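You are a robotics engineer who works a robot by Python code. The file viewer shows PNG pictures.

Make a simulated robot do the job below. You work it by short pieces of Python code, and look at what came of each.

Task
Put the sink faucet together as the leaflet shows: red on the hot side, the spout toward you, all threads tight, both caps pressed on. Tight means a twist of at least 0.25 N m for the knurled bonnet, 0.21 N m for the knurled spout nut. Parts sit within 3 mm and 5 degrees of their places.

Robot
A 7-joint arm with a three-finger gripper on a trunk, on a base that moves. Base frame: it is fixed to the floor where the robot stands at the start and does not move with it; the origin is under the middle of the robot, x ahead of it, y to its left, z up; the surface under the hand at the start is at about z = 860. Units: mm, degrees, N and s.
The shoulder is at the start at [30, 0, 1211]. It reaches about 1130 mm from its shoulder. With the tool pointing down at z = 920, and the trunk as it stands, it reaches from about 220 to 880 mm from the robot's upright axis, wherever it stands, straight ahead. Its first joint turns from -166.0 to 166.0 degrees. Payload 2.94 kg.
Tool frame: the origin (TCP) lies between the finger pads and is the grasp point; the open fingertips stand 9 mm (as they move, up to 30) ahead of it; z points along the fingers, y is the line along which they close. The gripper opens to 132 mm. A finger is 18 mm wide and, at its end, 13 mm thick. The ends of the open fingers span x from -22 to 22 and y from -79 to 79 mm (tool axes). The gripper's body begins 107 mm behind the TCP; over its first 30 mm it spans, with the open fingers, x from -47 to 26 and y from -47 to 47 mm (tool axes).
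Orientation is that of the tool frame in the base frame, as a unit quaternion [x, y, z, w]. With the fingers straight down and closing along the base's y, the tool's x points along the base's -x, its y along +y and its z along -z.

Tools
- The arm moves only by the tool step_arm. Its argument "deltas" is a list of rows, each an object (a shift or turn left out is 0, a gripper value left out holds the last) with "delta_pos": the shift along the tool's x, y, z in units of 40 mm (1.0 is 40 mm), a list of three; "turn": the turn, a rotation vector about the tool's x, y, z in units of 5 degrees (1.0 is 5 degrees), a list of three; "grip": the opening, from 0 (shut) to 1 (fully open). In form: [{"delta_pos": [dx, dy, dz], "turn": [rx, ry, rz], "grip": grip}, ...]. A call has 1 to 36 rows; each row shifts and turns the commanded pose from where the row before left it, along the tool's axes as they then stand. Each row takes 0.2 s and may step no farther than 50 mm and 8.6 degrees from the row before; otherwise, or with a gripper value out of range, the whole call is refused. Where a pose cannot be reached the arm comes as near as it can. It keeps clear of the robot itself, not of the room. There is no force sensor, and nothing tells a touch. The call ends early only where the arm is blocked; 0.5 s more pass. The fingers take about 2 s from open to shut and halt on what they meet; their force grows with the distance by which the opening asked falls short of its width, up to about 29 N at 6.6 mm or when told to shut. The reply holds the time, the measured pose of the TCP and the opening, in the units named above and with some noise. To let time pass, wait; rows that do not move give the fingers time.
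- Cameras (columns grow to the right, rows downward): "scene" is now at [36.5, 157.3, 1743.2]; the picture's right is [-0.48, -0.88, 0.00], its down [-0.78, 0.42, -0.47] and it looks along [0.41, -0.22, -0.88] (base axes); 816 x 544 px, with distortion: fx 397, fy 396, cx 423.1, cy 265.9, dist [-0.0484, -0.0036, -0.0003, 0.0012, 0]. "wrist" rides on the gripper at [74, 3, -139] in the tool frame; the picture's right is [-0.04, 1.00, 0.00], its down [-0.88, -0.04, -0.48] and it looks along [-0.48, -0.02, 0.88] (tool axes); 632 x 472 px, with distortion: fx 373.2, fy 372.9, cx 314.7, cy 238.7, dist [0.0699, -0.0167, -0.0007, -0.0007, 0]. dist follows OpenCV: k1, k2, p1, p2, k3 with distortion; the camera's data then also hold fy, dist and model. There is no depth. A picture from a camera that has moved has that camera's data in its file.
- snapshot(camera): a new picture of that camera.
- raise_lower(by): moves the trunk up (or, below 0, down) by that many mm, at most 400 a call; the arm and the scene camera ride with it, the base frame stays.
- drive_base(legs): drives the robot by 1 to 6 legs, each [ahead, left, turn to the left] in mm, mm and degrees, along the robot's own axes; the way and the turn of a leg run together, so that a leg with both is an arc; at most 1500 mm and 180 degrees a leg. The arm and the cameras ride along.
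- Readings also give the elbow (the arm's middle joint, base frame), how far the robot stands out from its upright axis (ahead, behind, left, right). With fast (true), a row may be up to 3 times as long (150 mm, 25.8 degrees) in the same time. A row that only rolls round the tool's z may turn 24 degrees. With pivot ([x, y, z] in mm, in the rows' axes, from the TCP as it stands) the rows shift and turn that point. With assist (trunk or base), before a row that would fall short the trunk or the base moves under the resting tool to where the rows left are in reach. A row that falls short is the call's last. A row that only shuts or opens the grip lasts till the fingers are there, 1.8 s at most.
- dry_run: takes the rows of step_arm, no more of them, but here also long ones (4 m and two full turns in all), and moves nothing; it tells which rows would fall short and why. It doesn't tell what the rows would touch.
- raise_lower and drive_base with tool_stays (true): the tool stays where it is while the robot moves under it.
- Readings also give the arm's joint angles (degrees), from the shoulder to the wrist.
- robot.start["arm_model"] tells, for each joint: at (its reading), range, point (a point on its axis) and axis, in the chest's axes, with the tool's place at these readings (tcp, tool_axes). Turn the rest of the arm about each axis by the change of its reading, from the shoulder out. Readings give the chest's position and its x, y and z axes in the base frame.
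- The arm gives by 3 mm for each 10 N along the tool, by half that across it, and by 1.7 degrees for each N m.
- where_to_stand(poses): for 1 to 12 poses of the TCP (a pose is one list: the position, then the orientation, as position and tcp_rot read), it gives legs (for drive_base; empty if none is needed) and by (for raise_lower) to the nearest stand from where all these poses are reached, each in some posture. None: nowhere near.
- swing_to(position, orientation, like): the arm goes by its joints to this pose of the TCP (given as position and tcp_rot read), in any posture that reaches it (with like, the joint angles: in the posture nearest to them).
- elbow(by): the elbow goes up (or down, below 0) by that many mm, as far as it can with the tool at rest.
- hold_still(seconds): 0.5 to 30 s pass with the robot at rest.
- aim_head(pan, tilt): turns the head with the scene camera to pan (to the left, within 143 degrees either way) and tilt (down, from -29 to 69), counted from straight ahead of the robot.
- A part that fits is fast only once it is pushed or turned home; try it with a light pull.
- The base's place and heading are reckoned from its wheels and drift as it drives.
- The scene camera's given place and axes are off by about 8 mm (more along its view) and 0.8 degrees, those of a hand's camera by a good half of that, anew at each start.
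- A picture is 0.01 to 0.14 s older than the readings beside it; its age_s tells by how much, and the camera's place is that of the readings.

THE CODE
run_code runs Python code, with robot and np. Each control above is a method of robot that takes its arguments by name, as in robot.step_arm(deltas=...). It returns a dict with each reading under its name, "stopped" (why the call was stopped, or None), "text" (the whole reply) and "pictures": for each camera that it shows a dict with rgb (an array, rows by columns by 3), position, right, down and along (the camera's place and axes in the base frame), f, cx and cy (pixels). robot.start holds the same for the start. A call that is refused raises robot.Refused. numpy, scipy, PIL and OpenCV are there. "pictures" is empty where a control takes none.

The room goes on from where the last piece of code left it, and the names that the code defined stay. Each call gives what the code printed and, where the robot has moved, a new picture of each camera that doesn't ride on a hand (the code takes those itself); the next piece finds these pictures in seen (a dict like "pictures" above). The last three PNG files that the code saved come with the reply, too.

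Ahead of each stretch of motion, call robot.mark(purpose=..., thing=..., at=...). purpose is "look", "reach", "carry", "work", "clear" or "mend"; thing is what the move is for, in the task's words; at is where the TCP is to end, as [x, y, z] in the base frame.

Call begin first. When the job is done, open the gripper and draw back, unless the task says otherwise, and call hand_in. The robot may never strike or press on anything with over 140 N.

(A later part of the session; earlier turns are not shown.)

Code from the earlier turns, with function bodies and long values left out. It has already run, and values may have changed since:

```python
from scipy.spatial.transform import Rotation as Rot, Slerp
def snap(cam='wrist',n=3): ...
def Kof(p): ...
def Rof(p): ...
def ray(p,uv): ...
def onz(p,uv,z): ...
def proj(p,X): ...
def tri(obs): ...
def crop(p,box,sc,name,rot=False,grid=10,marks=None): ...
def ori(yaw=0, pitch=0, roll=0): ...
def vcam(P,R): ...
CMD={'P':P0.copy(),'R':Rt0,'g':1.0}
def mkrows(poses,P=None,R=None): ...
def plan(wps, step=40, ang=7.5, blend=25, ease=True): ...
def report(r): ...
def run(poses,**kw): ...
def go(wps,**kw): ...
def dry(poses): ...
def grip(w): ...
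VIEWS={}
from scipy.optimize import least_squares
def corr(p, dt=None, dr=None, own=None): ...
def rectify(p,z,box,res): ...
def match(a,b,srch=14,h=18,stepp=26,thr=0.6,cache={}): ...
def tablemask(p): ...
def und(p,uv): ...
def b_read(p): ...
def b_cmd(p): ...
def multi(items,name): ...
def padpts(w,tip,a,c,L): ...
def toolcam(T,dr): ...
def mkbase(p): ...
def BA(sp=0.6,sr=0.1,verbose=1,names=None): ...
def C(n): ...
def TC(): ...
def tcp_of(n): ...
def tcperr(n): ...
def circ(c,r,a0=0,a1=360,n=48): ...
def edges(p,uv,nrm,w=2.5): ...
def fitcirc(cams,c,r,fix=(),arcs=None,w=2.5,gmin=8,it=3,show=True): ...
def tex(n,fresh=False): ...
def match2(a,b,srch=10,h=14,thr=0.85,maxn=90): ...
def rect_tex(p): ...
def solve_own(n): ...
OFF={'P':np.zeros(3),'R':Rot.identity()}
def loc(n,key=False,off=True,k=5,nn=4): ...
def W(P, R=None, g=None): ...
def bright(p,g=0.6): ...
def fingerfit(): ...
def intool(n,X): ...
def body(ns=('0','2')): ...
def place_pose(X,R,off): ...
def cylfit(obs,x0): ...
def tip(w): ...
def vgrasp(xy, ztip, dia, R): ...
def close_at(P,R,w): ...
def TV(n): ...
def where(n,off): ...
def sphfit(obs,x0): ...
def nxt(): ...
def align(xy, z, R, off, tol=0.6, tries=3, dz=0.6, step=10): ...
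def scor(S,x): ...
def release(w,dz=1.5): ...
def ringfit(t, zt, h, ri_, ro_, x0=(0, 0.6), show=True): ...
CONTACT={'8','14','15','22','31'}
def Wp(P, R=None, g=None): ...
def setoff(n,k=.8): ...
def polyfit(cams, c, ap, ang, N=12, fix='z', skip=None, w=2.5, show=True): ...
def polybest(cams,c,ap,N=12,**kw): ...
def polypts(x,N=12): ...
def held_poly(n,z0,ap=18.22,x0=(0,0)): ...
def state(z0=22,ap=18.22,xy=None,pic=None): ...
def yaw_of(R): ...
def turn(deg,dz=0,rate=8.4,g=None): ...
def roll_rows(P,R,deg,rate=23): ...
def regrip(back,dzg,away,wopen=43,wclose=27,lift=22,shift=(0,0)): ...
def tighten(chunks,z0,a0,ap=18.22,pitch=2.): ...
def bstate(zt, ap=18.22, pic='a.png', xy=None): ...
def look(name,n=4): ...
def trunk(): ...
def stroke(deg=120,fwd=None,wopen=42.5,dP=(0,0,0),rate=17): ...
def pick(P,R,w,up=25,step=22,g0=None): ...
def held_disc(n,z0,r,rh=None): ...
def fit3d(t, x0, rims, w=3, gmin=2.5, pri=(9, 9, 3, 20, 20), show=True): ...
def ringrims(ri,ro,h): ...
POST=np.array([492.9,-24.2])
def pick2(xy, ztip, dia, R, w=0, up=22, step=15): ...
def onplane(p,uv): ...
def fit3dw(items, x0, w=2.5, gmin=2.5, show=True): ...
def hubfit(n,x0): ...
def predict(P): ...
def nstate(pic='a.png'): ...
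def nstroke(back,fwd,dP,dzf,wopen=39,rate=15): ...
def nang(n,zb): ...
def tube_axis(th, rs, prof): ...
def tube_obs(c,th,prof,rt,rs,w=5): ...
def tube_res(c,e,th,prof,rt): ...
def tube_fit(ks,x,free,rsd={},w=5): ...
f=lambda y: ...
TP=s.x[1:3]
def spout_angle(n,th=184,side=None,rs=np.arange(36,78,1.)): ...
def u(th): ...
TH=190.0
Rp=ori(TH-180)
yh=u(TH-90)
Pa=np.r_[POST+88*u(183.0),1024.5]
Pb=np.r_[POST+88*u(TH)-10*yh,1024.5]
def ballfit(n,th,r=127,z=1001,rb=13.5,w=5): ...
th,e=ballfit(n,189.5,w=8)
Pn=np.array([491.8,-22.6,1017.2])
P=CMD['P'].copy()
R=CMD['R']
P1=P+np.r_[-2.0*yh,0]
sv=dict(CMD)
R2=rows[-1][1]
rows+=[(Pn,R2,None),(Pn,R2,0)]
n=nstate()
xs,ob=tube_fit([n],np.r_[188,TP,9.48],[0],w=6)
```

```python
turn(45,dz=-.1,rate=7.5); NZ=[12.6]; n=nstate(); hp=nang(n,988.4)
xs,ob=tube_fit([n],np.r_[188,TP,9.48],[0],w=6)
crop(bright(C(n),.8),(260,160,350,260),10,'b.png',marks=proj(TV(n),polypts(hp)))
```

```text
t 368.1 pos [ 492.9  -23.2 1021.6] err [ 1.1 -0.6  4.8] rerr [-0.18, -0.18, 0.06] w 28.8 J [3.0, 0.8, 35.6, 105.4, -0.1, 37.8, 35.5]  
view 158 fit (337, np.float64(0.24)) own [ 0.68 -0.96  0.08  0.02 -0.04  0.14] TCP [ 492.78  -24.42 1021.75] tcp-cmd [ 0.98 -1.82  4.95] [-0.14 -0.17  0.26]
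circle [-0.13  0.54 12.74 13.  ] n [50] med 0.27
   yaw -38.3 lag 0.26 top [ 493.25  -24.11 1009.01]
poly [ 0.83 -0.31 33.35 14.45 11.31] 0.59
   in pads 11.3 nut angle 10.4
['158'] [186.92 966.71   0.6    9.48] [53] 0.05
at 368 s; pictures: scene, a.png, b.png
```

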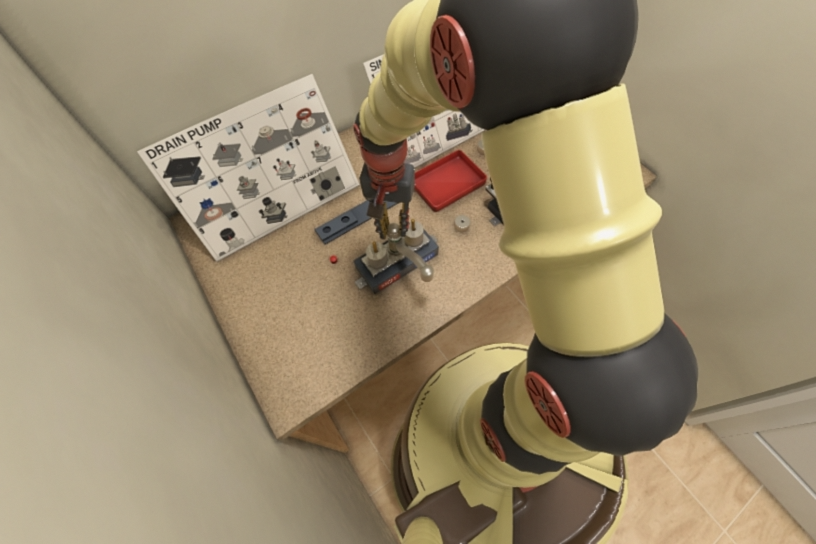

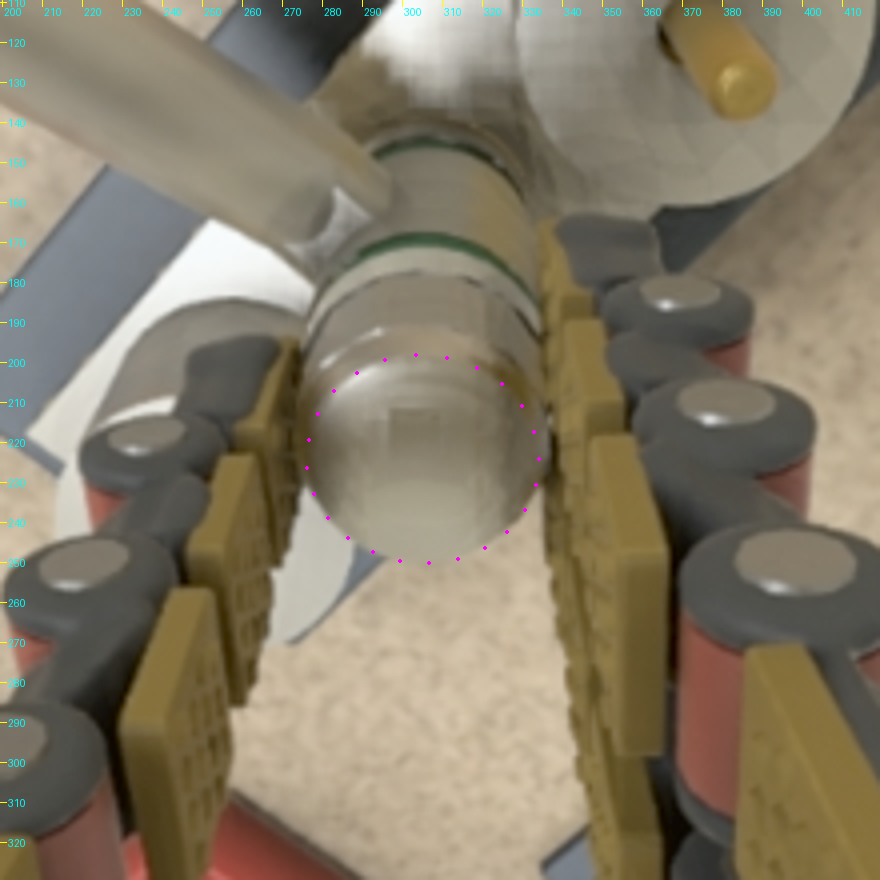

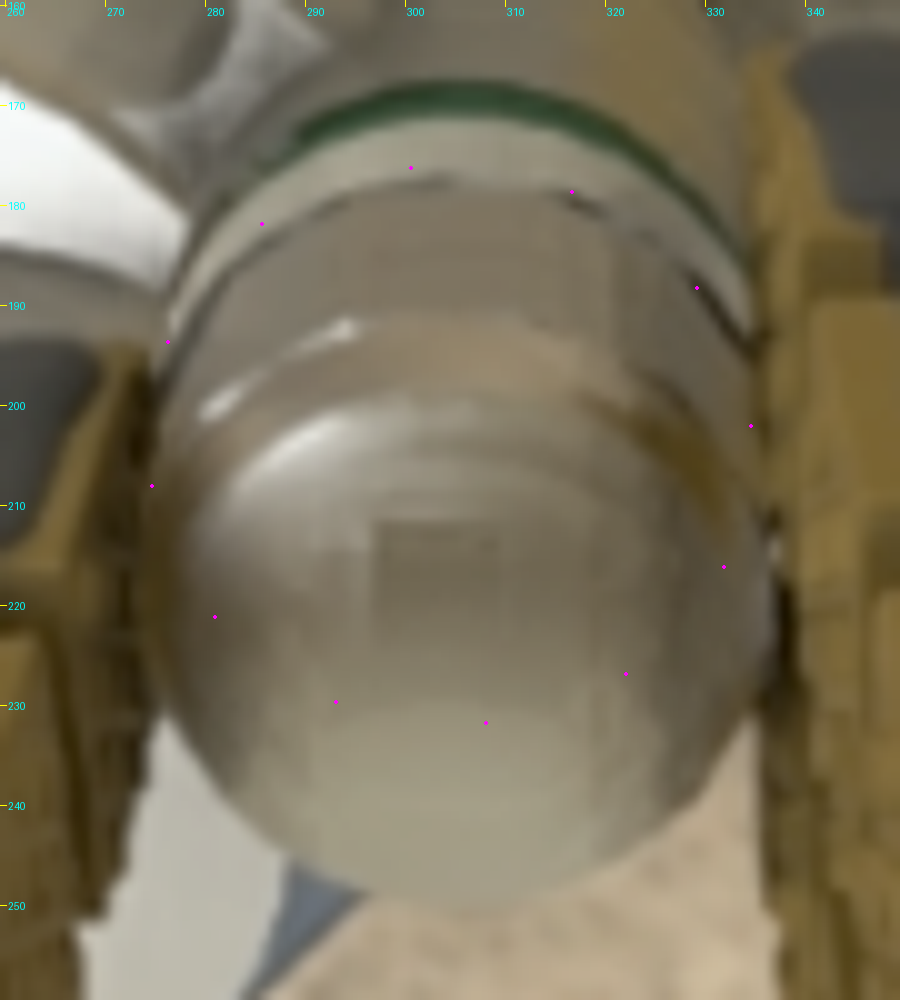

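```python
def stretch(c,box,lo=2,hi=98):
    im=c['rgb'].astype(float); s=im[box[1]:box[3],box[0]:box[2]]; a,b=np.percentile(s,[lo,hi]); d=dict(c); d['rgb']=(np.clip((im-a)/(b-a),0,1)*255).astype(np.uint8); return d
box=(268,165,342,255)
multi([(stretch(C(k),box),box,6.5) for k in ['154','157','158']],'a.png')
for k in ['145','146','149','150','151','152','153','154','157','158']: print(k,round(yaw_of(tcp_of(k)[1]),1),tcperr(k)[1].round(2))
```

```text
145 156.3 [ 0.03 -0.06 -0.22]
146 156.3 [ 0.05 -0.12 -0.36]
149 -143.5 [ 0.01 -0.28 -0.09]
150 -143.8 [ 0.01 -0.1  -0.47]
151 6.2 [-0.17 -0.3  -0.39]
152 -68.4 [-0.22 -0.08 -0.05]
153 -108.5 [ 0.   -0.05 -0.11]
154 -153.7 [ 0.02 -0.05 -0.29]
157 6.4 [-0.16 -0.28  0.03]
158 -38.3 [-0.14 -0.17  0.26]
at 368 s; pictures: a.png
```

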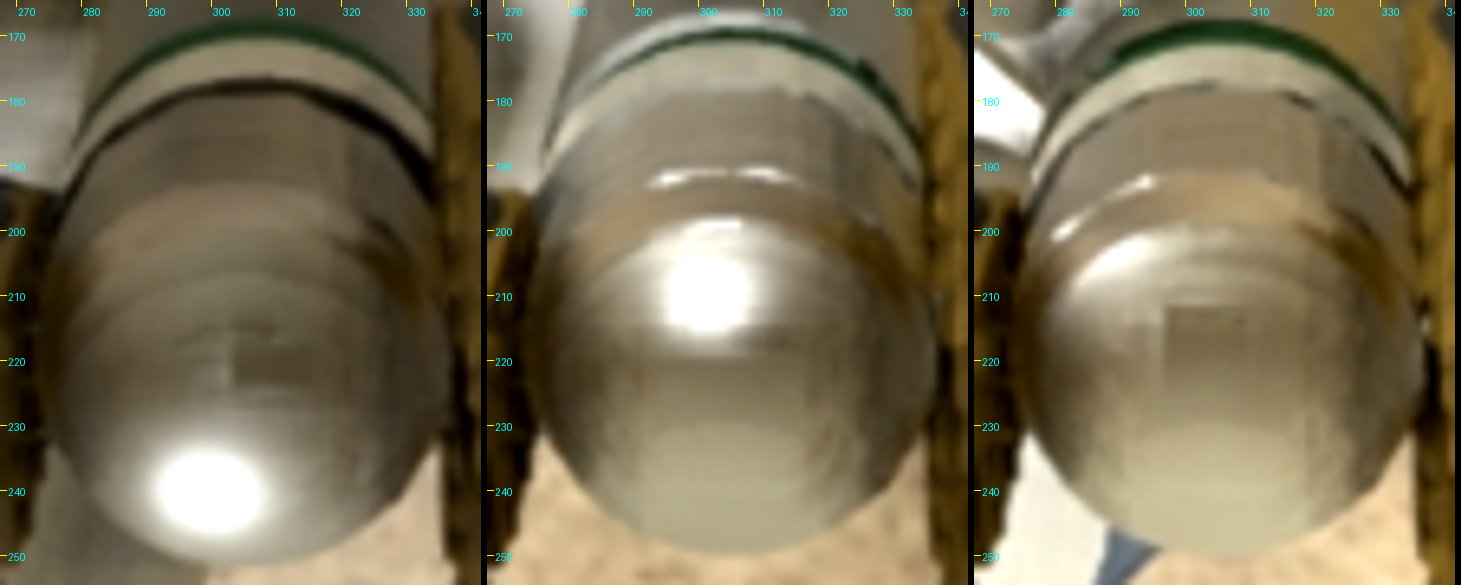

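```python
turn(22,dz=0,rate=5.5); n=nstate(None)
xs,ob=tube_fit([n],np.r_[186,TP,9.48],[0],w=6)
multi([(stretch(C(k),box),box,6.5) for k in ['152','158',n]],'a.png')
```

```text
t 369.2 pos [ 492.4  -24.  1022.3] err [ 0.6 -1.4  5.5] rerr [-0.16, -0.04, 0.09] w 28.8 J [3.0, 0.9, 35.6, 105.4, -0.2, 37.8, 57.7]  
view 159 fit (363, np.float64(0.28)) own [-0.37 -0.04 -0.78  0.01 -0.08  0.06] TCP [ 492.68  -24.33 1021.68] tcp-cmd [ 0.88 -1.73  4.88] [-0.17 -0.12  0.15]
circle [-0.48  0.54 13.37 13.  ] n [53] med 0.25
   yaw -60.5 lag 0.15 top [ 493.42  -24.52 1008.31]
['159'] [184.69 966.71   0.6    9.48] [54] 0.04
at 369 s; pictures: scene, a.png
```

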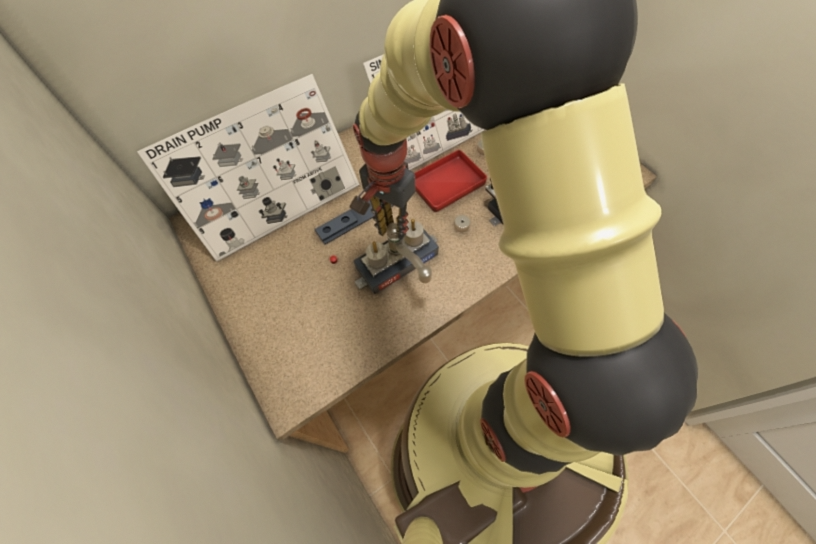

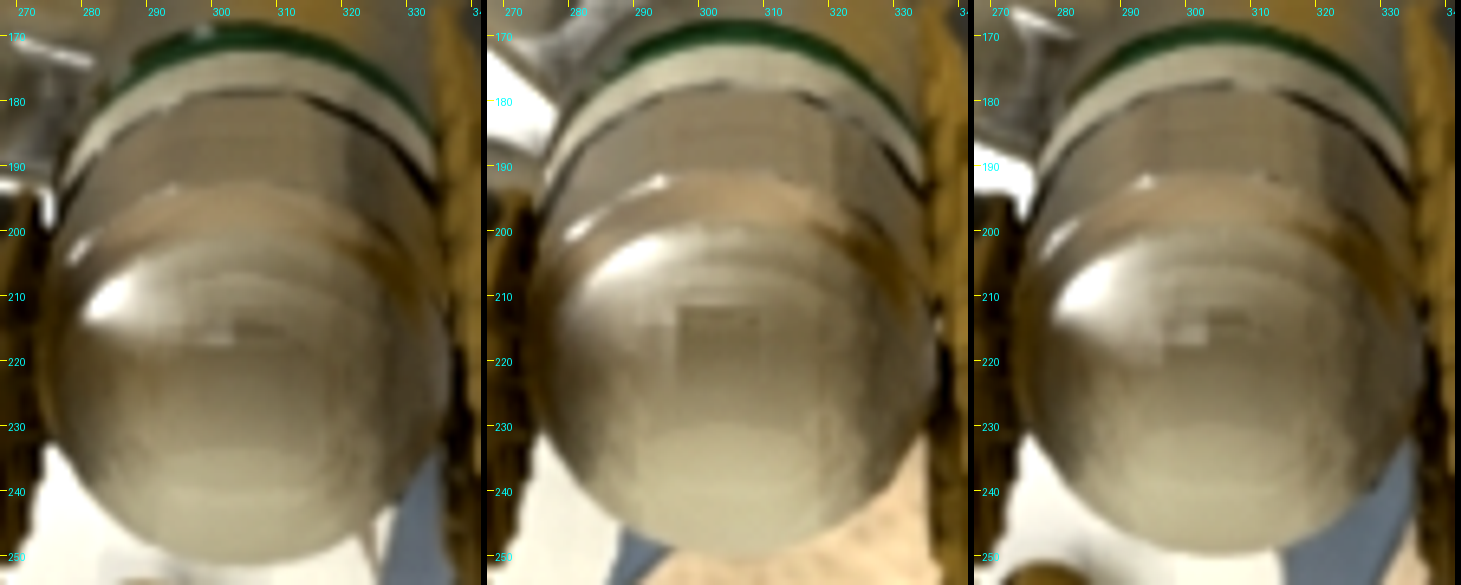

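```python
turn(18,dz=0,rate=18); n=nstate(None)
xs,ob=tube_fit([n],np.r_[184,TP,9.48],[0],w=6)
multi([(stretch(C(k),box),box,6.5) for k in ['152','159',n]],'a.png')
```

```text
t 369.7 pos [ 492.3  -24.  1022.2] err [ 0.5 -1.4  5.4] rerr [0.18, -0.15, 0.05] w 28.8 J [3.2, 0.8, 35.6, 105.4, 0.2, 37.8, 75.2]  
view 160 fit (299, np.float64(0.28)) own [ 0.2   0.28 -0.46 -0.08  0.    0.11] TCP [ 492.54  -24.27 1021.59] tcp-cmd [ 0.74 -1.67  4.79] [ 0.07 -0.17  0.19]
circle [-0.06  0.48 12.65 13.  ] n [47] med 0.16
   yaw -78.4 lag 0.19 top [ 493.06  -24.21 1008.94]
['160'] [183.85 966.71   0.6    9.48] [52] 0.05
at 370 s; pictures: scene, a.png
```

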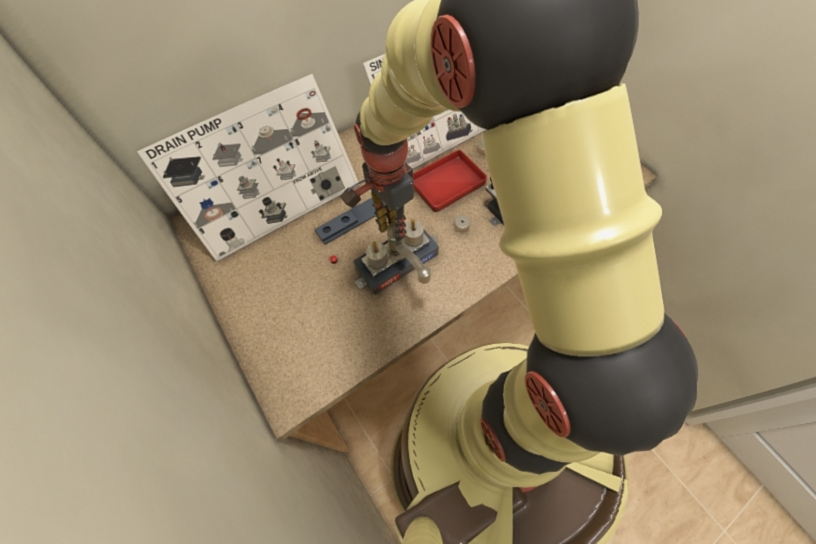

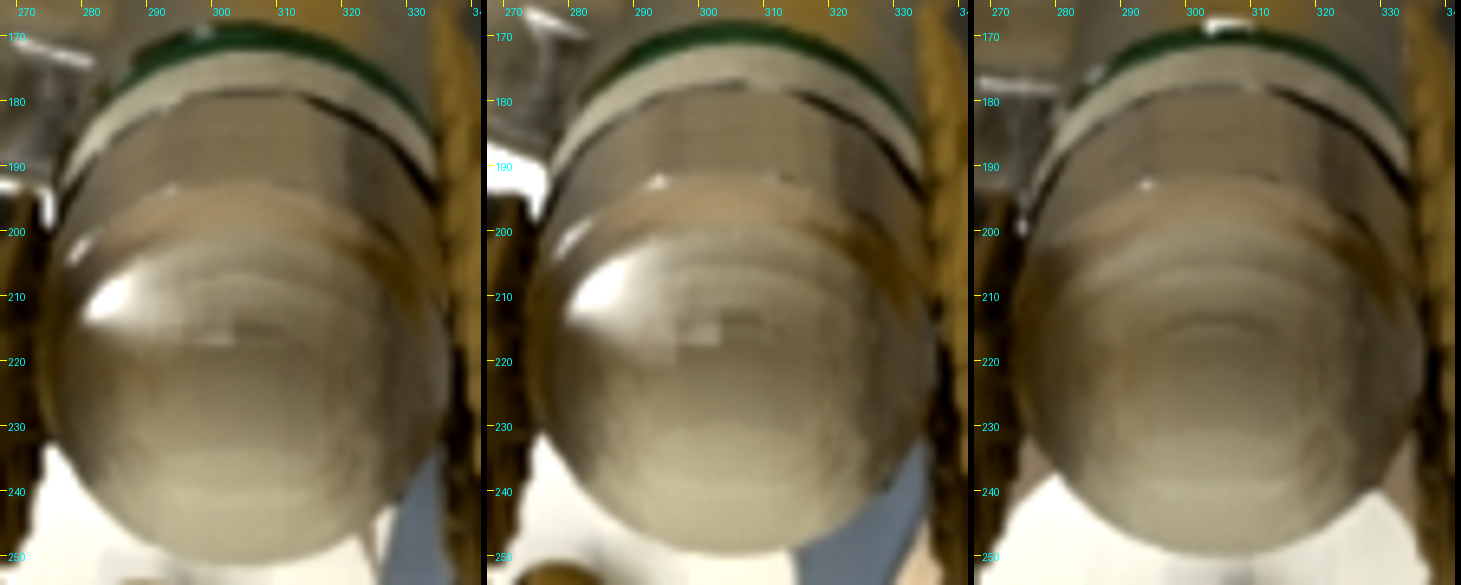

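```python
OFF['P']=np.array([1.1,-1.2,4.4]); OFF['R']=Rot.identity()
TH=190.4; Rp=ori(TH-180); yh=u(TH-90)
Pa=np.r_[POST+80*u(183.8),1024.5]; Pb=np.r_[POST+88*u(TH)-10.3*yh,1024.5]
robot.mark(purpose='reach',thing='spout',at=[float(v) for v in Pa])
P=CMD['P'].copy(); R=CMD['R']; Pn=P.copy()
rows=[(P,R,39/132)]+roll_rows(P,R,-(5.5-yaw_of(R)),24)
sv=dict(CMD); CMD['R']=rows[-1][1]; CMD['g']=39/132
rows+=plan([W(Pa,Rp)],step=24)
CMD.update(sv); run(rows)
robot.mark(purpose='work',thing='spout',at=[float(v) for v in Pb])
go([W(np.r_[POST+88*u(184.5)-6*yh,1024.5],Rp),W(Pb,Rp)],step=5,blend=4)
n=nxt(); CONTACT.add(n); loc(n,off=False); th,e=ballfit(n,190,w=8)
crop(bright(C(n),.8),(130,60,480,440),2.6,'a.png',marks=e)
```

```text
t 372.5 pos [ 411.6  -29.  1024.9] err [-0.38 -0.7   4.8 ] rerr [-0.2, -0.36, -0.19] w 39.0 J [4.3, -9.0, 37.4, 116.7, -0.2, 34.4, -14.3]  
t 374.1 pos [ 406.4  -50.2 1025.5] err [-0.71 -1.18  5.4 ] rerr [-0.1, -0.12, -0.42] w 39.0 J [7.9, -9.1, 37.4, 117.0, 0.1, 34.5, -17.9]  
view 161 fit (415, np.float64(0.24)) own [ 0.91 -0.55 -0.62  0.08  0.02 -0.03] TCP [ 406.83  -50.68 1024.85] tcp-cmd [-0.27 -1.67  4.75] [-0.05 -0.09 -0.39]
ball [ 370.27  -46.53 1001.  ] rb 13.61 r 124.6 angle 190.32 0.1
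at 374 s; pictures: scene, a.png
```

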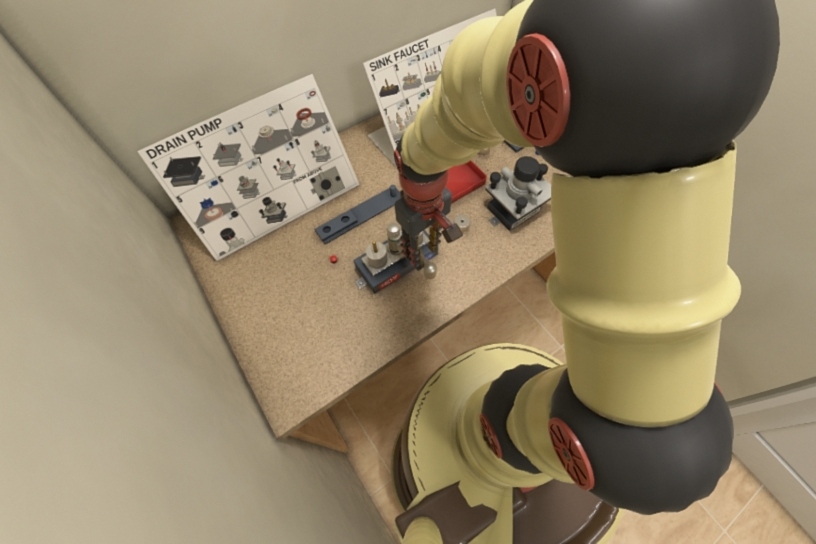

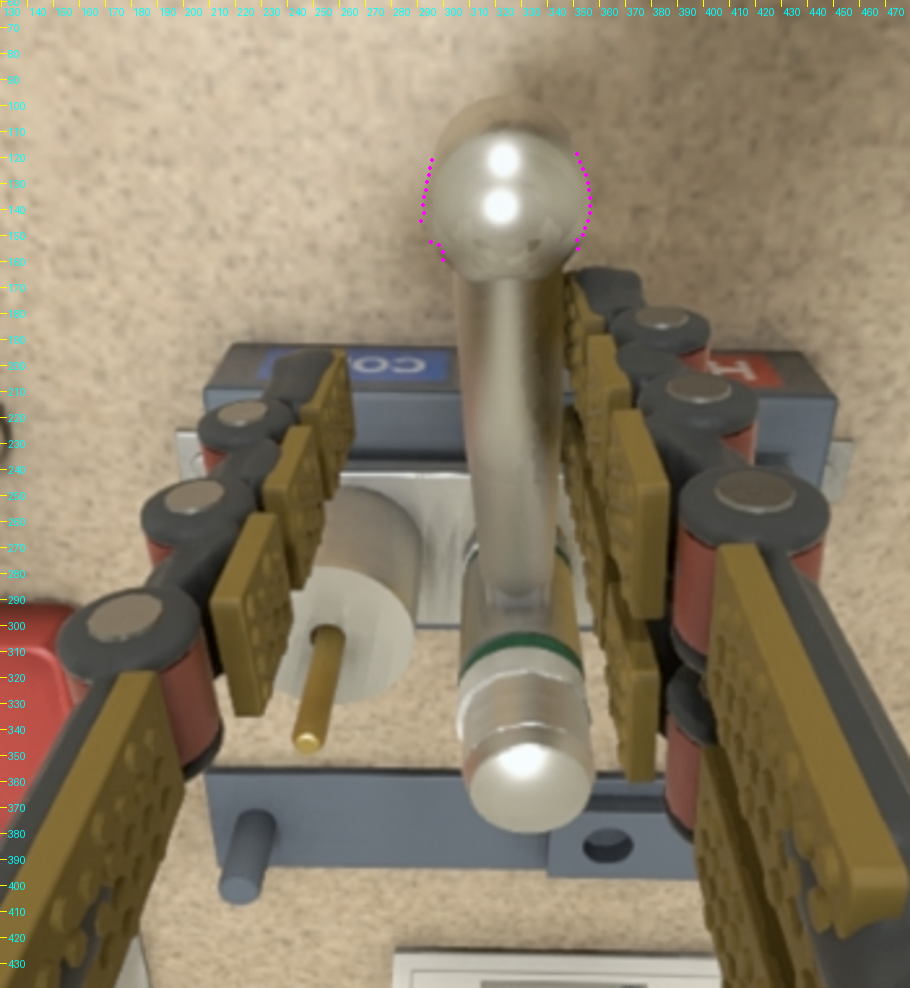

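```python
P=CMD['P'].copy(); Rg=ori(11.4)
robot.mark(purpose='reach',thing='spout nut',at=[492.8,-24.2,1021.3])
Pn2=Pn+[0,0,-.3]
rows=plan([(P+np.r_[9*yh-14*u(190),0],None,None),(Pn2,Rg,None)],step=20,blend=8)
rows+=[(Pn2,Rg,None),(Pn2,Rg,0)]
run(rows)
n=nstate(None); v0=n
robot.mark(purpose='work',thing='spout nut',at=[492.8,-24.2,1021.])
turn(75,dz=-.2,rate=19); n=nstate(None)
xs,ob=tube_fit([n],np.r_[186,TP,9.48],[0],w=8)
multi([(stretch(C(k),box),box,6.5) for k in ['159',v0,n]],'a.png')
```

```text
t 376.8 pos [ 492.9  -24.1 1022. ] err [ 1.1 -1.5  5.5] rerr [0.03, -0.34, -0.38] w 28.6 J [3.0, 0.8, 35.6, 105.4, 0.0, 37.7, -14.0]  
view 162 fit (417, np.float64(0.19)) own [ 1.1  -0.66 -0.28 -0.01  0.05  0.04] TCP [ 493.12  -24.61 1021.89] tcp-cmd [ 1.32 -2.01  5.39] [-0.07 -0.28 -0.36]
circle [-0.12  0.63 13.23 13.  ] n [40] med 0.22
   yaw 11.0 lag -0.36 top [ 493.18  -23.98 1008.66]
t 378.0 pos [ 492.5  -24.1 1022. ] err [ 0.7 -1.5  5.7] rerr [-0.34, -0.33, 0.1] w 28.6 J [3.0, 1.0, 35.5, 105.4, -0.3, 37.8, 60.8]  
view 163 fit (348, np.float64(0.28)) own [-0.06 -0.68 -0.27  0.09  0.02 -0.01] TCP [ 492.51  -24.71 1021.87] tcp-cmd [ 0.71 -2.11  5.57] [-0.22 -0.23  0.08]
circle [-0.44  0.81 14.21 13.  ] n [51] med 0.3
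   yaw -63.5 lag 0.08 top [ 493.49  -24.81 1007.66]
['163'] [189.8  966.71   0.6    9.48] [54] 0.07
at 378 s; pictures: scene, a.png
```

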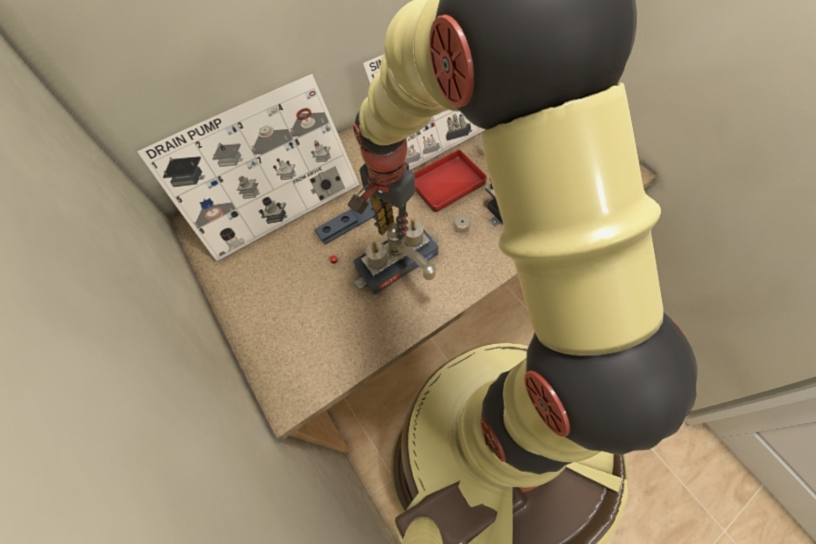

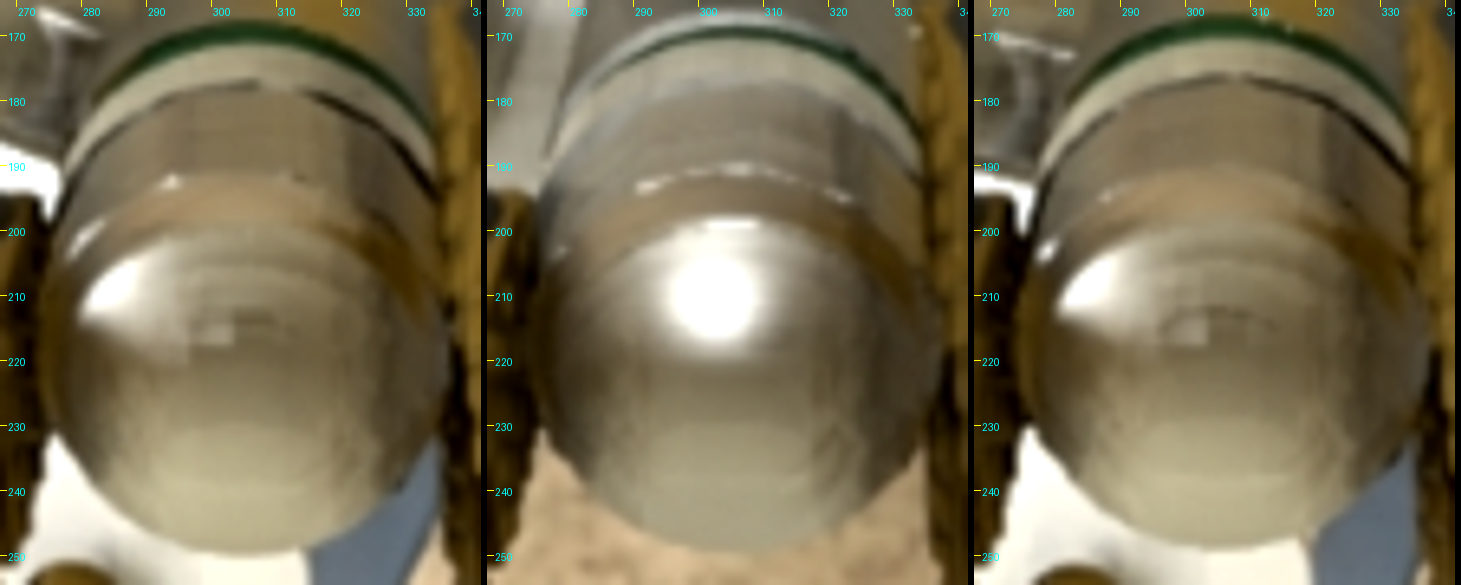

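```python
its=[]
for k in ['155','156','161']:
    c=C(k); uv=proj(c,np.array([[*POST,997.]]))[0].round().astype(int); b=(uv[0]-33,uv[1]-38,uv[0]+33,uv[1]+38)
    az=np.degrees(np.arctan2(c['position'][1]-POST[1],c['position'][0]-POST[0]))
    sk=lambda a: abs((a-az+180)%360-180)>62
    hp=polybest([c],[*POST,988.6],14.45,fix='r' if 0 else 'zr',skip=sk)
    hq=polybest([c],[*POST,1004.6],14.45,fix='zr',skip=sk)
    its.append((stretch(c,b),b,7,proj(c,polypts(np.r_[POST,988.6,14.45,{'155':26.1,'156':26.1,'161':11.4}[k]]))))
multi(its,'a.png')
```

```text
poly [493.27 -24.14 988.6   14.45  25.54] 0.16
poly [ 493.74  -23.17 1004.6    14.45    2.22] 0.9
poly [493.15 -23.97 988.6   14.45  25.7 ] 0.47
poly [ 494.08  -23.88 1004.6    14.45    6.51] 0.49
poly [492.86 -24.12 988.6   14.45  17.71] 0.39
poly [ 493.32  -23.85 1004.6    14.45    5.84] 0.63
at 378 s; pictures: a.png
```

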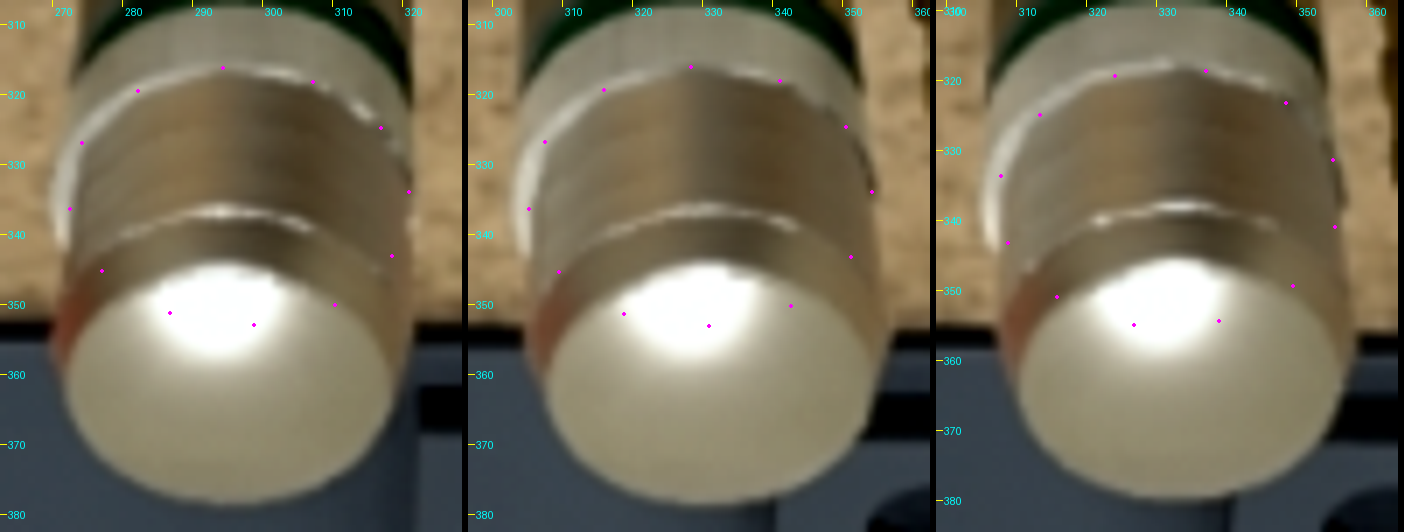

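```python
def nang2(n,zb=988.5):
    c=C(n); P,R=tcp_of(n); az=np.degrees(np.arctan2(c['position'][1]-POST[1],c['position'][0]-POST[0]))
    sk=lambda a: abs((a-az+180)%360-180)>62
    hp=polybest([c],[*POST,zb],14.45,fix='zr',skip=sk); print('   nut angle',round(hp[4],1),'in pads',round((yaw_of(R)-hp[4]+15)%30-15,1)); return hp
for k in ['160','162','163']: nang2(k)
turn(20,dz=0,rate=7); n=nstate(None); nang2(n)
xs,ob=tube_fit([n],np.r_[188,TP,9.48],[0],w=8)
multi([(stretch(C(k),box),box,6.5) for k in ['160','163',n]],'a.png')
```

```text
poly [493.33 -23.08 988.5   14.45  17.47] 0.77
   nut angle 17.5 in pads -5.9
poly [492.49 -23.86 988.5   14.45   9.14] 0.86
   nut angle 9.1 in pads 1.9
poly [492.76 -23.07 988.5   14.45  20.71] 0.69
   nut angle 20.7 in pads 5.8
t 379.0 pos [ 491.6  -24.  1022.5] err [-0.2 -1.4  6.2] rerr [-0.24, -0.09, 0.09] w 28.6 J [3.0, 1.1, 35.5, 105.3, -0.2, 37.9, 80.7]  
view 164 fit (315, np.float64(0.27)) own [ 0.07  0.28 -0.89  0.04  0.05  0.05] TCP [ 492.61  -23.87 1021.49] tcp-cmd [ 0.81 -1.27  5.19] [-0.17 -0.03  0.15]
circle [-0.48  0.41 12.86 13.  ] n [52] med 0.13
   yaw -83.5 lag 0.15 top [ 493.08  -24.34 1008.63]
poly [493.3  -23.06 988.5   14.45   3.53] 0.73
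   nut angle 3.5 in pads 3.0
['164'] [188.92 966.71   0.6    9.48] [53] 0.07
at 379 s; pictures: scene, a.png
```

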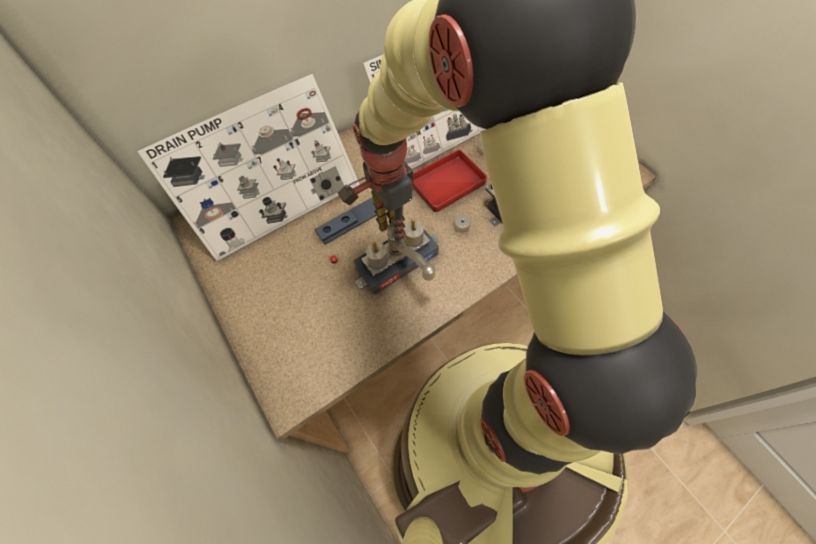

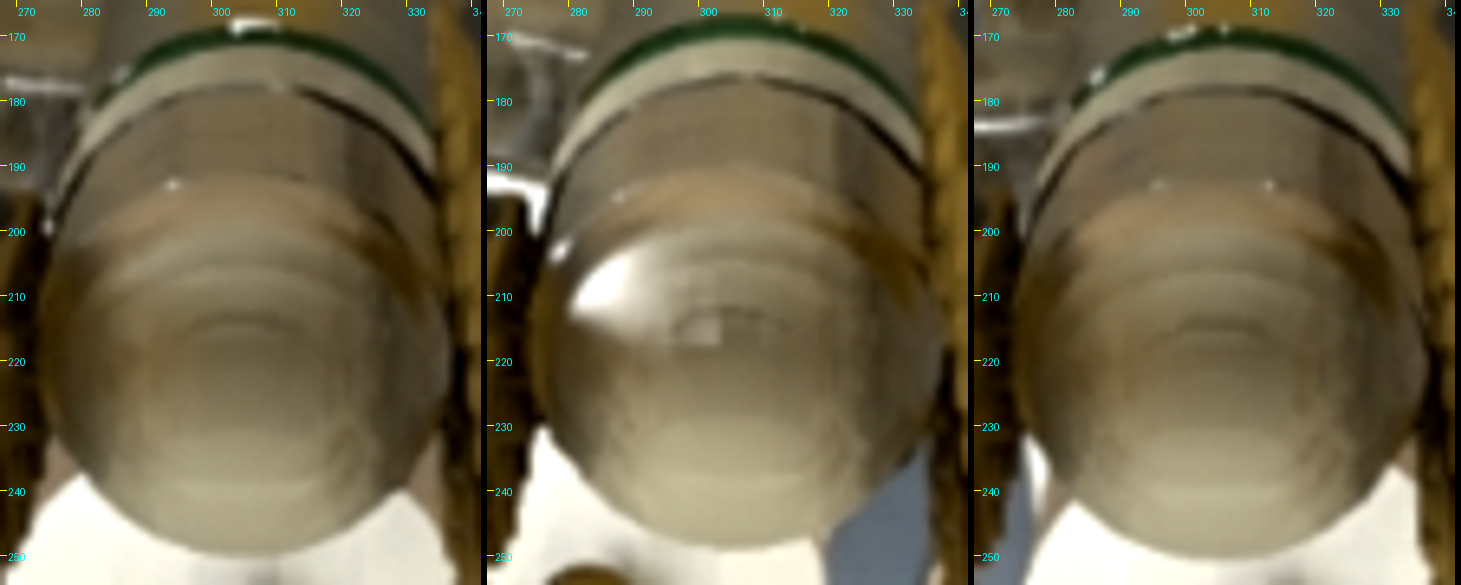

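```python
turn(22,dz=0,rate=7.5); n=nstate(None); nang2(n)
xs,ob=tube_fit([n],np.r_[188,TP,9.48],[0],w=8)
multi([(stretch(C(k),box),box,6.5) for k in ['153','164',n]],'a.png')
```

```text
t 380.3 pos [ 491.4  -24.1 1022.3] err [-0.4 -1.5  6. ] rerr [0.0, 0.0, 0.07] w 28.6 J [3.2, 1.0, 35.5, 105.4, 0.3, 37.9, 102.1]  
view 165 fit (332, np.float64(0.31)) own [ 0.45  0.55 -0.76  0.05 -0.01  0.06] TCP [ 492.31  -23.91 1021.16] tcp-cmd [ 0.51 -1.31  4.86] [ 0.1  -0.03  0.15]
circle [-0.21  0.75 12.37 13.  ] n [51] med 0.16
   yaw -105.4 lag 0.15 top [ 492.98  -24.29 1008.79]
poly [493.23 -23.1  988.5   14.45   6.96] 0.69
   nut angle 7.0 in pads 7.6
['165'] [187.71 966.71   0.6    9.48] [44] 0.11
at 380 s; pictures: scene, a.png
```

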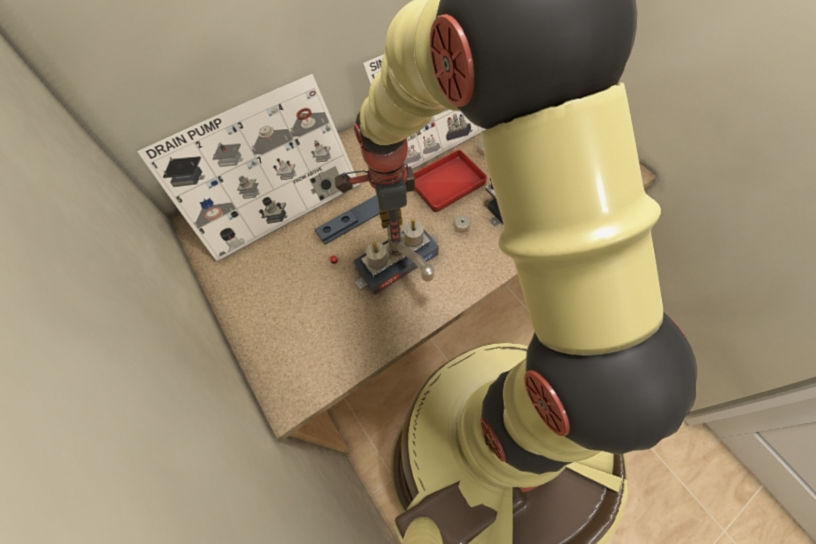

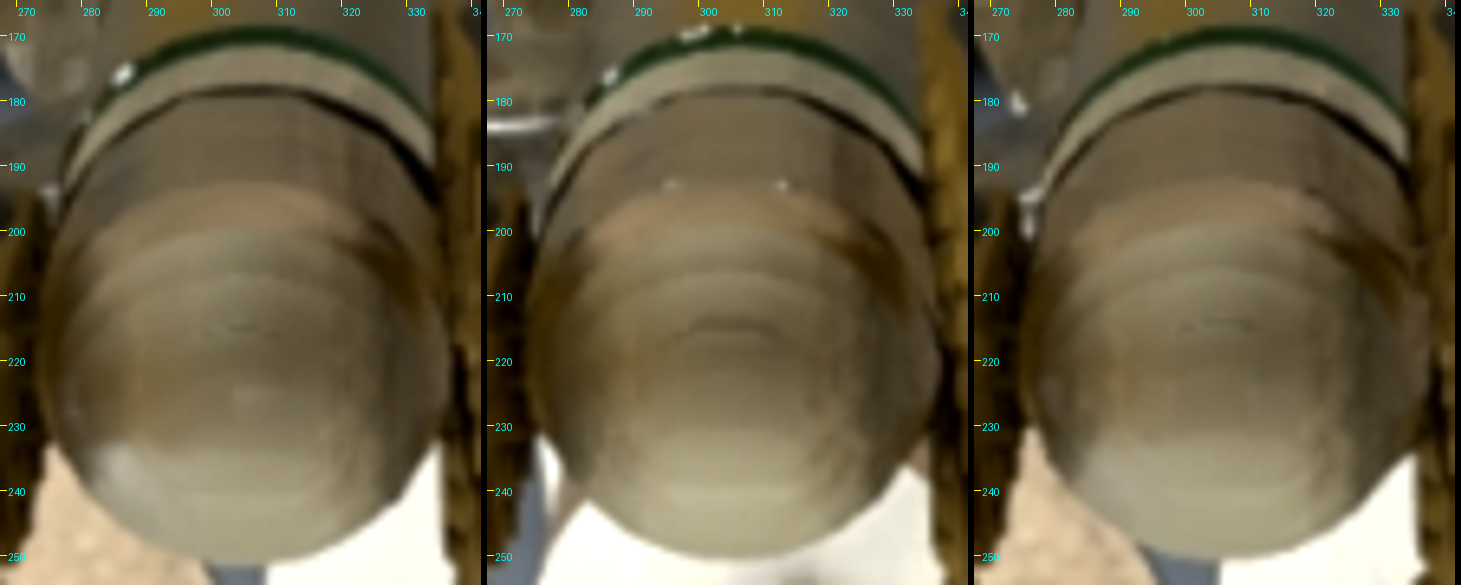

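```python
turn(25,dz=0,rate=8.4); n=nstate(None); nang2(n)
xs,ob=tube_fit([n],np.r_[187,TP,9.48],[0],rsd={n:np.arange(45,80,1.)},w=4)
multi([(stretch(C(k),box),box,6.5) for k in ['150','165',n]],'a.png')
crop(bright(C(n),.8),(60,100,420,460),2.5,'b.png',marks=ob[0][1])
```

```text
t 381.3 pos [ 491.1  -24.4 1022. ] err [-0.7 -1.8  5.7] rerr [0.1, -0.21, -0.11] w 28.6 J [3.3, 0.9, 35.5, 105.6, 0.3, 37.6, 127.1]  
view 166 fit (334, np.float64(0.32)) own [ 0.51  0.59 -0.68  0.02  0.01  0.08] TCP [ 492.1   -24.12 1020.85] tcp-cmd [ 0.3  -1.52  4.55] [ 0.09 -0.2   0.07]
circle [ 0.53  0.76 11.89 13.  ] n [48] med 0.14
   yaw -130.5 lag 0.07 top [ 493.06  -24.19 1008.97]
poly [493.91 -23.2  988.5   14.45   9.71] 0.7
   nut angle 9.7 in pads 9.8
['166'] [186.95 966.71   0.6    9.48] [29] 0.52
at 381 s; pictures: scene, a.png, b.png
```

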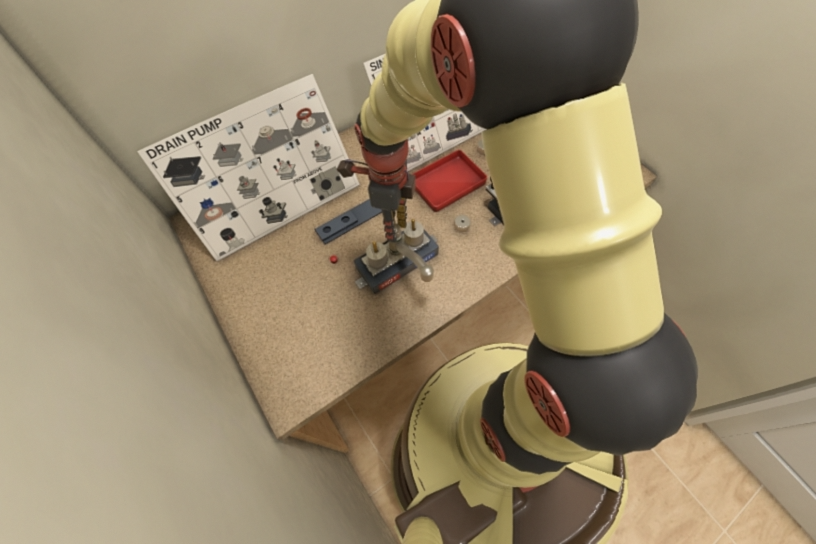

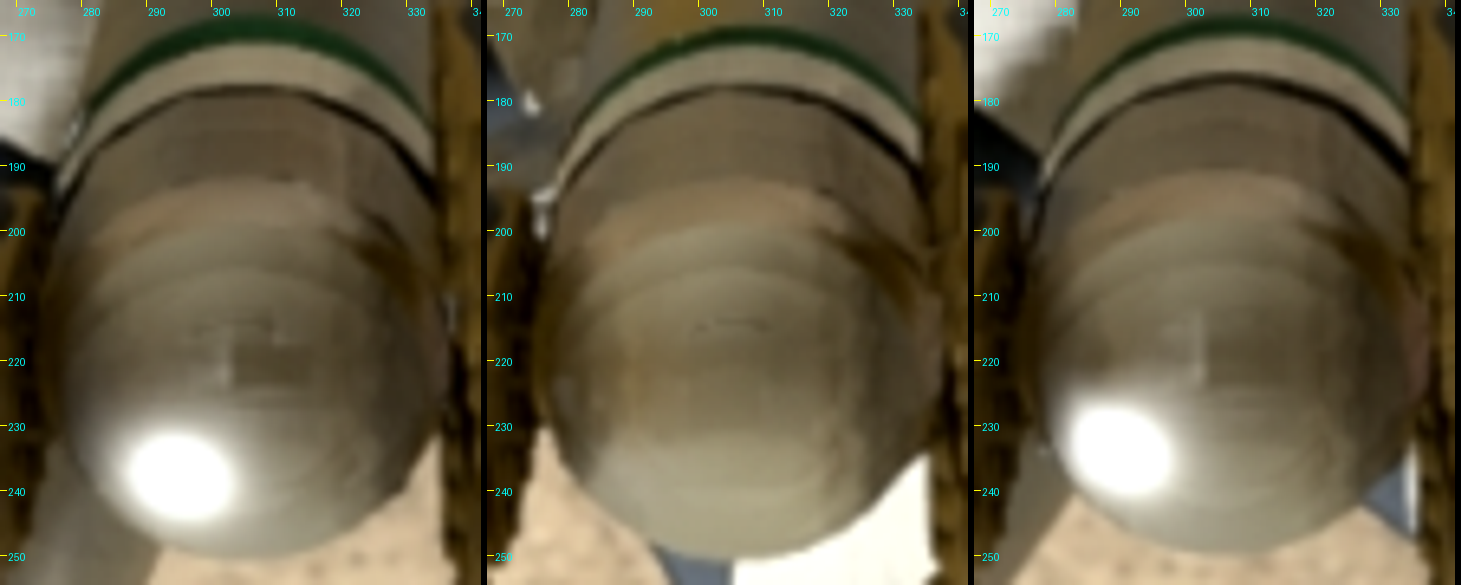

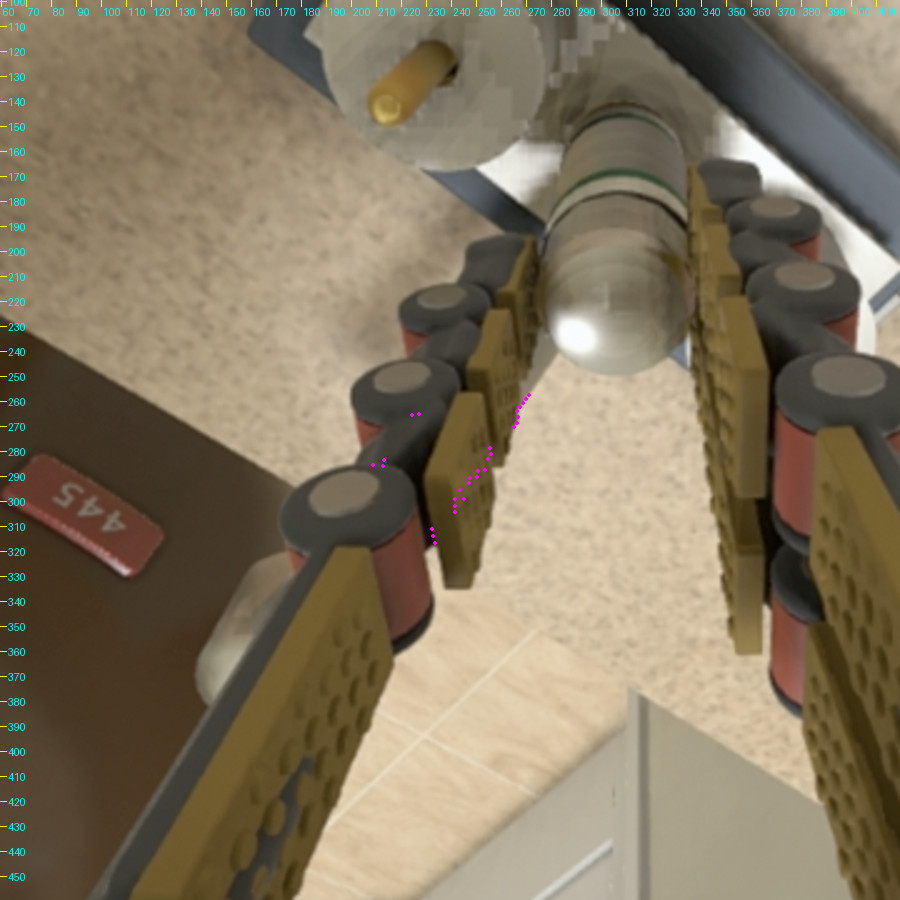

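```python
def seenin(X,m=25,dmax=450):
    X=np.array([X],float); o=[]
    for k in VIEWS:
        try:
            c=C(k); d=X[0]-c['position']; D=np.linalg.norm(d)
            if d@c['along']/D<.6 or D>dmax: continue
            uv=proj(c,X)[0]
            if m<uv[0]<632-m and m<uv[1]<472-m: o.append((round(D),k,uv.round(0).tolist(),c['position'].round(0).tolist()))
        except Exception: pass
    return sorted(o)
for X_ in ([501.7,-217,875],[701,-413,875]):
    o=seenin(X_); print(len(o)); 
    for a in o[:26]: print(a)
```

```text
94
(208, '97', [519.0, 162.0], [402.0, -170.0, 1051.0])
(262, '96', [474.0, 133.0], [400.0, -170.0, 1112.0])
(293, '89', [497.0, 242.0], [570.0, -50.0, 1106.0])
(293, '90', [498.0, 243.0], [569.0, -51.0, 1106.0])
(293, '91', [497.0, 242.0], [569.0, -50.0, 1106.0])
(294, '87', [497.0, 240.0], [569.0, -51.0, 1109.0])
(294, '88', [497.0, 241.0], [570.0, -51.0, 1107.0])
(295, '84', [496.0, 240.0], [570.0, -51.0, 1109.0])
(295, '85', [496.0, 240.0], [570.0, -50.0, 1108.0])
(295, '86', [496.0, 240.0], [570.0, -50.0, 1108.0])
(297, '83', [494.0, 237.0], [569.0, -51.0, 1112.0])
(306, '92', [158.0, 280.0], [443.0, -27.0, 1107.0])
(310, '82', [164.0, 278.0], [444.0, -26.0, 1112.0])
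(313, '93', [212.0, 314.0], [462.0, -11.0, 1107.0])
(315, '22', [264.0, 334.0], [483.0, -1.0, 1103.0])
(317, '94', [272.0, 332.0], [486.0, -1.0, 1107.0])
(318, '81', [170.0, 271.0], [443.0, -26.0, 1123.0])
(318, '95', [332.0, 336.0], [512.0, -0.0, 1107.0])
(320, '101', [303.0, 334.0], [499.0, 0.0, 1110.0])
(320, '31', [268.0, 329.0], [482.0, -2.0, 1110.0])
(330, '21', [265.0, 318.0], [481.0, -1.0, 1124.0])
(332, '19', [268.0, 318.0], [479.0, -1.0, 1126.0])
(334, '127', [36.0, 217.0], [371.0, -29.0, 1118.0])
(334, '128', [36.0, 217.0], [371.0, -29.0, 1118.0])
(337, '8', [304.0, 411.0], [493.0, 51.0, 1078.0])
(339, '121', [38.0, 390.0], [673.0, 23.0, 1042.0])
5
(187, '25', [430.0, 262.0], [624.0, -335.0, 1027.0])
(189, '24', [429.0, 262.0], [624.0, -335.0, 1028.0])
(238, '23', [400.0, 214.0], [627.0, -334.0, 1087.0])
(362, '135', [528.0, 408.0], [456.0, -593.0, 1072.0])
(362, '32', [436.0, 412.0], [419.0, -500.0, 1084.0])
at 381 s; pictures: none, as the robot has not moved
```

```python
def cropat(k,X,hmm,px=400,marks=None,st=True):
    c=C(k); X=np.array([X],float); u_,v_=proj(c,X)[0].round().astype(int); h=int(hmm*373/((X[0]-c['position'])@c['along']))
    b=(u_-h,v_-h,u_+h,v_+h); bb=(max(b[0],0),max(b[1],0),b[2],b[3]); return (stretch(c,bb,1,99.5) if st else c,b,px/(2*h),None if marks is None else proj(c,marks))
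H1=[501.7,-217,875]; H2=[701,-413,875]
multi([cropat(k,H1,34) for k in ['97','96','89']],'a.png'); multi([cropat(k,H2,34) for k in ['25','23','135']],'b.png')
print(seenin([760,-300,900],dmax=600)[:20])
```

```text
[(386, '120', [391.0, 441.0], [673.0, 12.0, 1111.0]), (450, '101', [596.0, 446.0], [499.0, 0.0, 1110.0]), (465, '100', [575.0, 417.0], [498.0, 1.0, 1139.0]), (468, '1', [365.0, 62.0], [465.0, -389.0, 1252.0]), (471, '99', [567.0, 403.0], [499.0, -1.0, 1153.0]), (475, '98', [560.0, 396.0], [500.0, -0.0, 1160.0]), (481, '30', [495.0, 428.0], [483.0, -3.0, 1156.0]), (486, '28', [493.0, 418.0], [484.0, -2.0, 1166.0]), (486, '29', [493.0, 418.0], [483.0, -2.0, 1167.0]), (487, '27', [494.0, 418.0], [482.0, -3.0, 1167.0]), (497, '78', [295.0, 447.0], [445.0, -25.0, 1169.0]), (510, '26', [477.0, 389.0], [482.0, 1.0, 1203.0]), (512, '164', [548.0, 430.0], [493.0, 51.0, 1159.0]), (515, '160', [517.0, 443.0], [486.0, 50.0, 1159.0]), (519, '138', [27.0, 381.0], [420.0, -25.0, 1181.0]), (524, '141', [32.0, 379.0], [417.0, -26.0, 1186.0]), (526, '6', [537.0, 409.0], [490.0, 51.0, 1183.0]), (541, '125', [30.0, 428.0], [371.0, -29.0, 1160.0]), (548, '124', [42.0, 418.0], [372.0, -30.0, 1178.0]), (553, '2', [90.0, 391.0], [416.0, 3.0, 1209.0])]
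at 381 s; pictures: a.png, b.png
```

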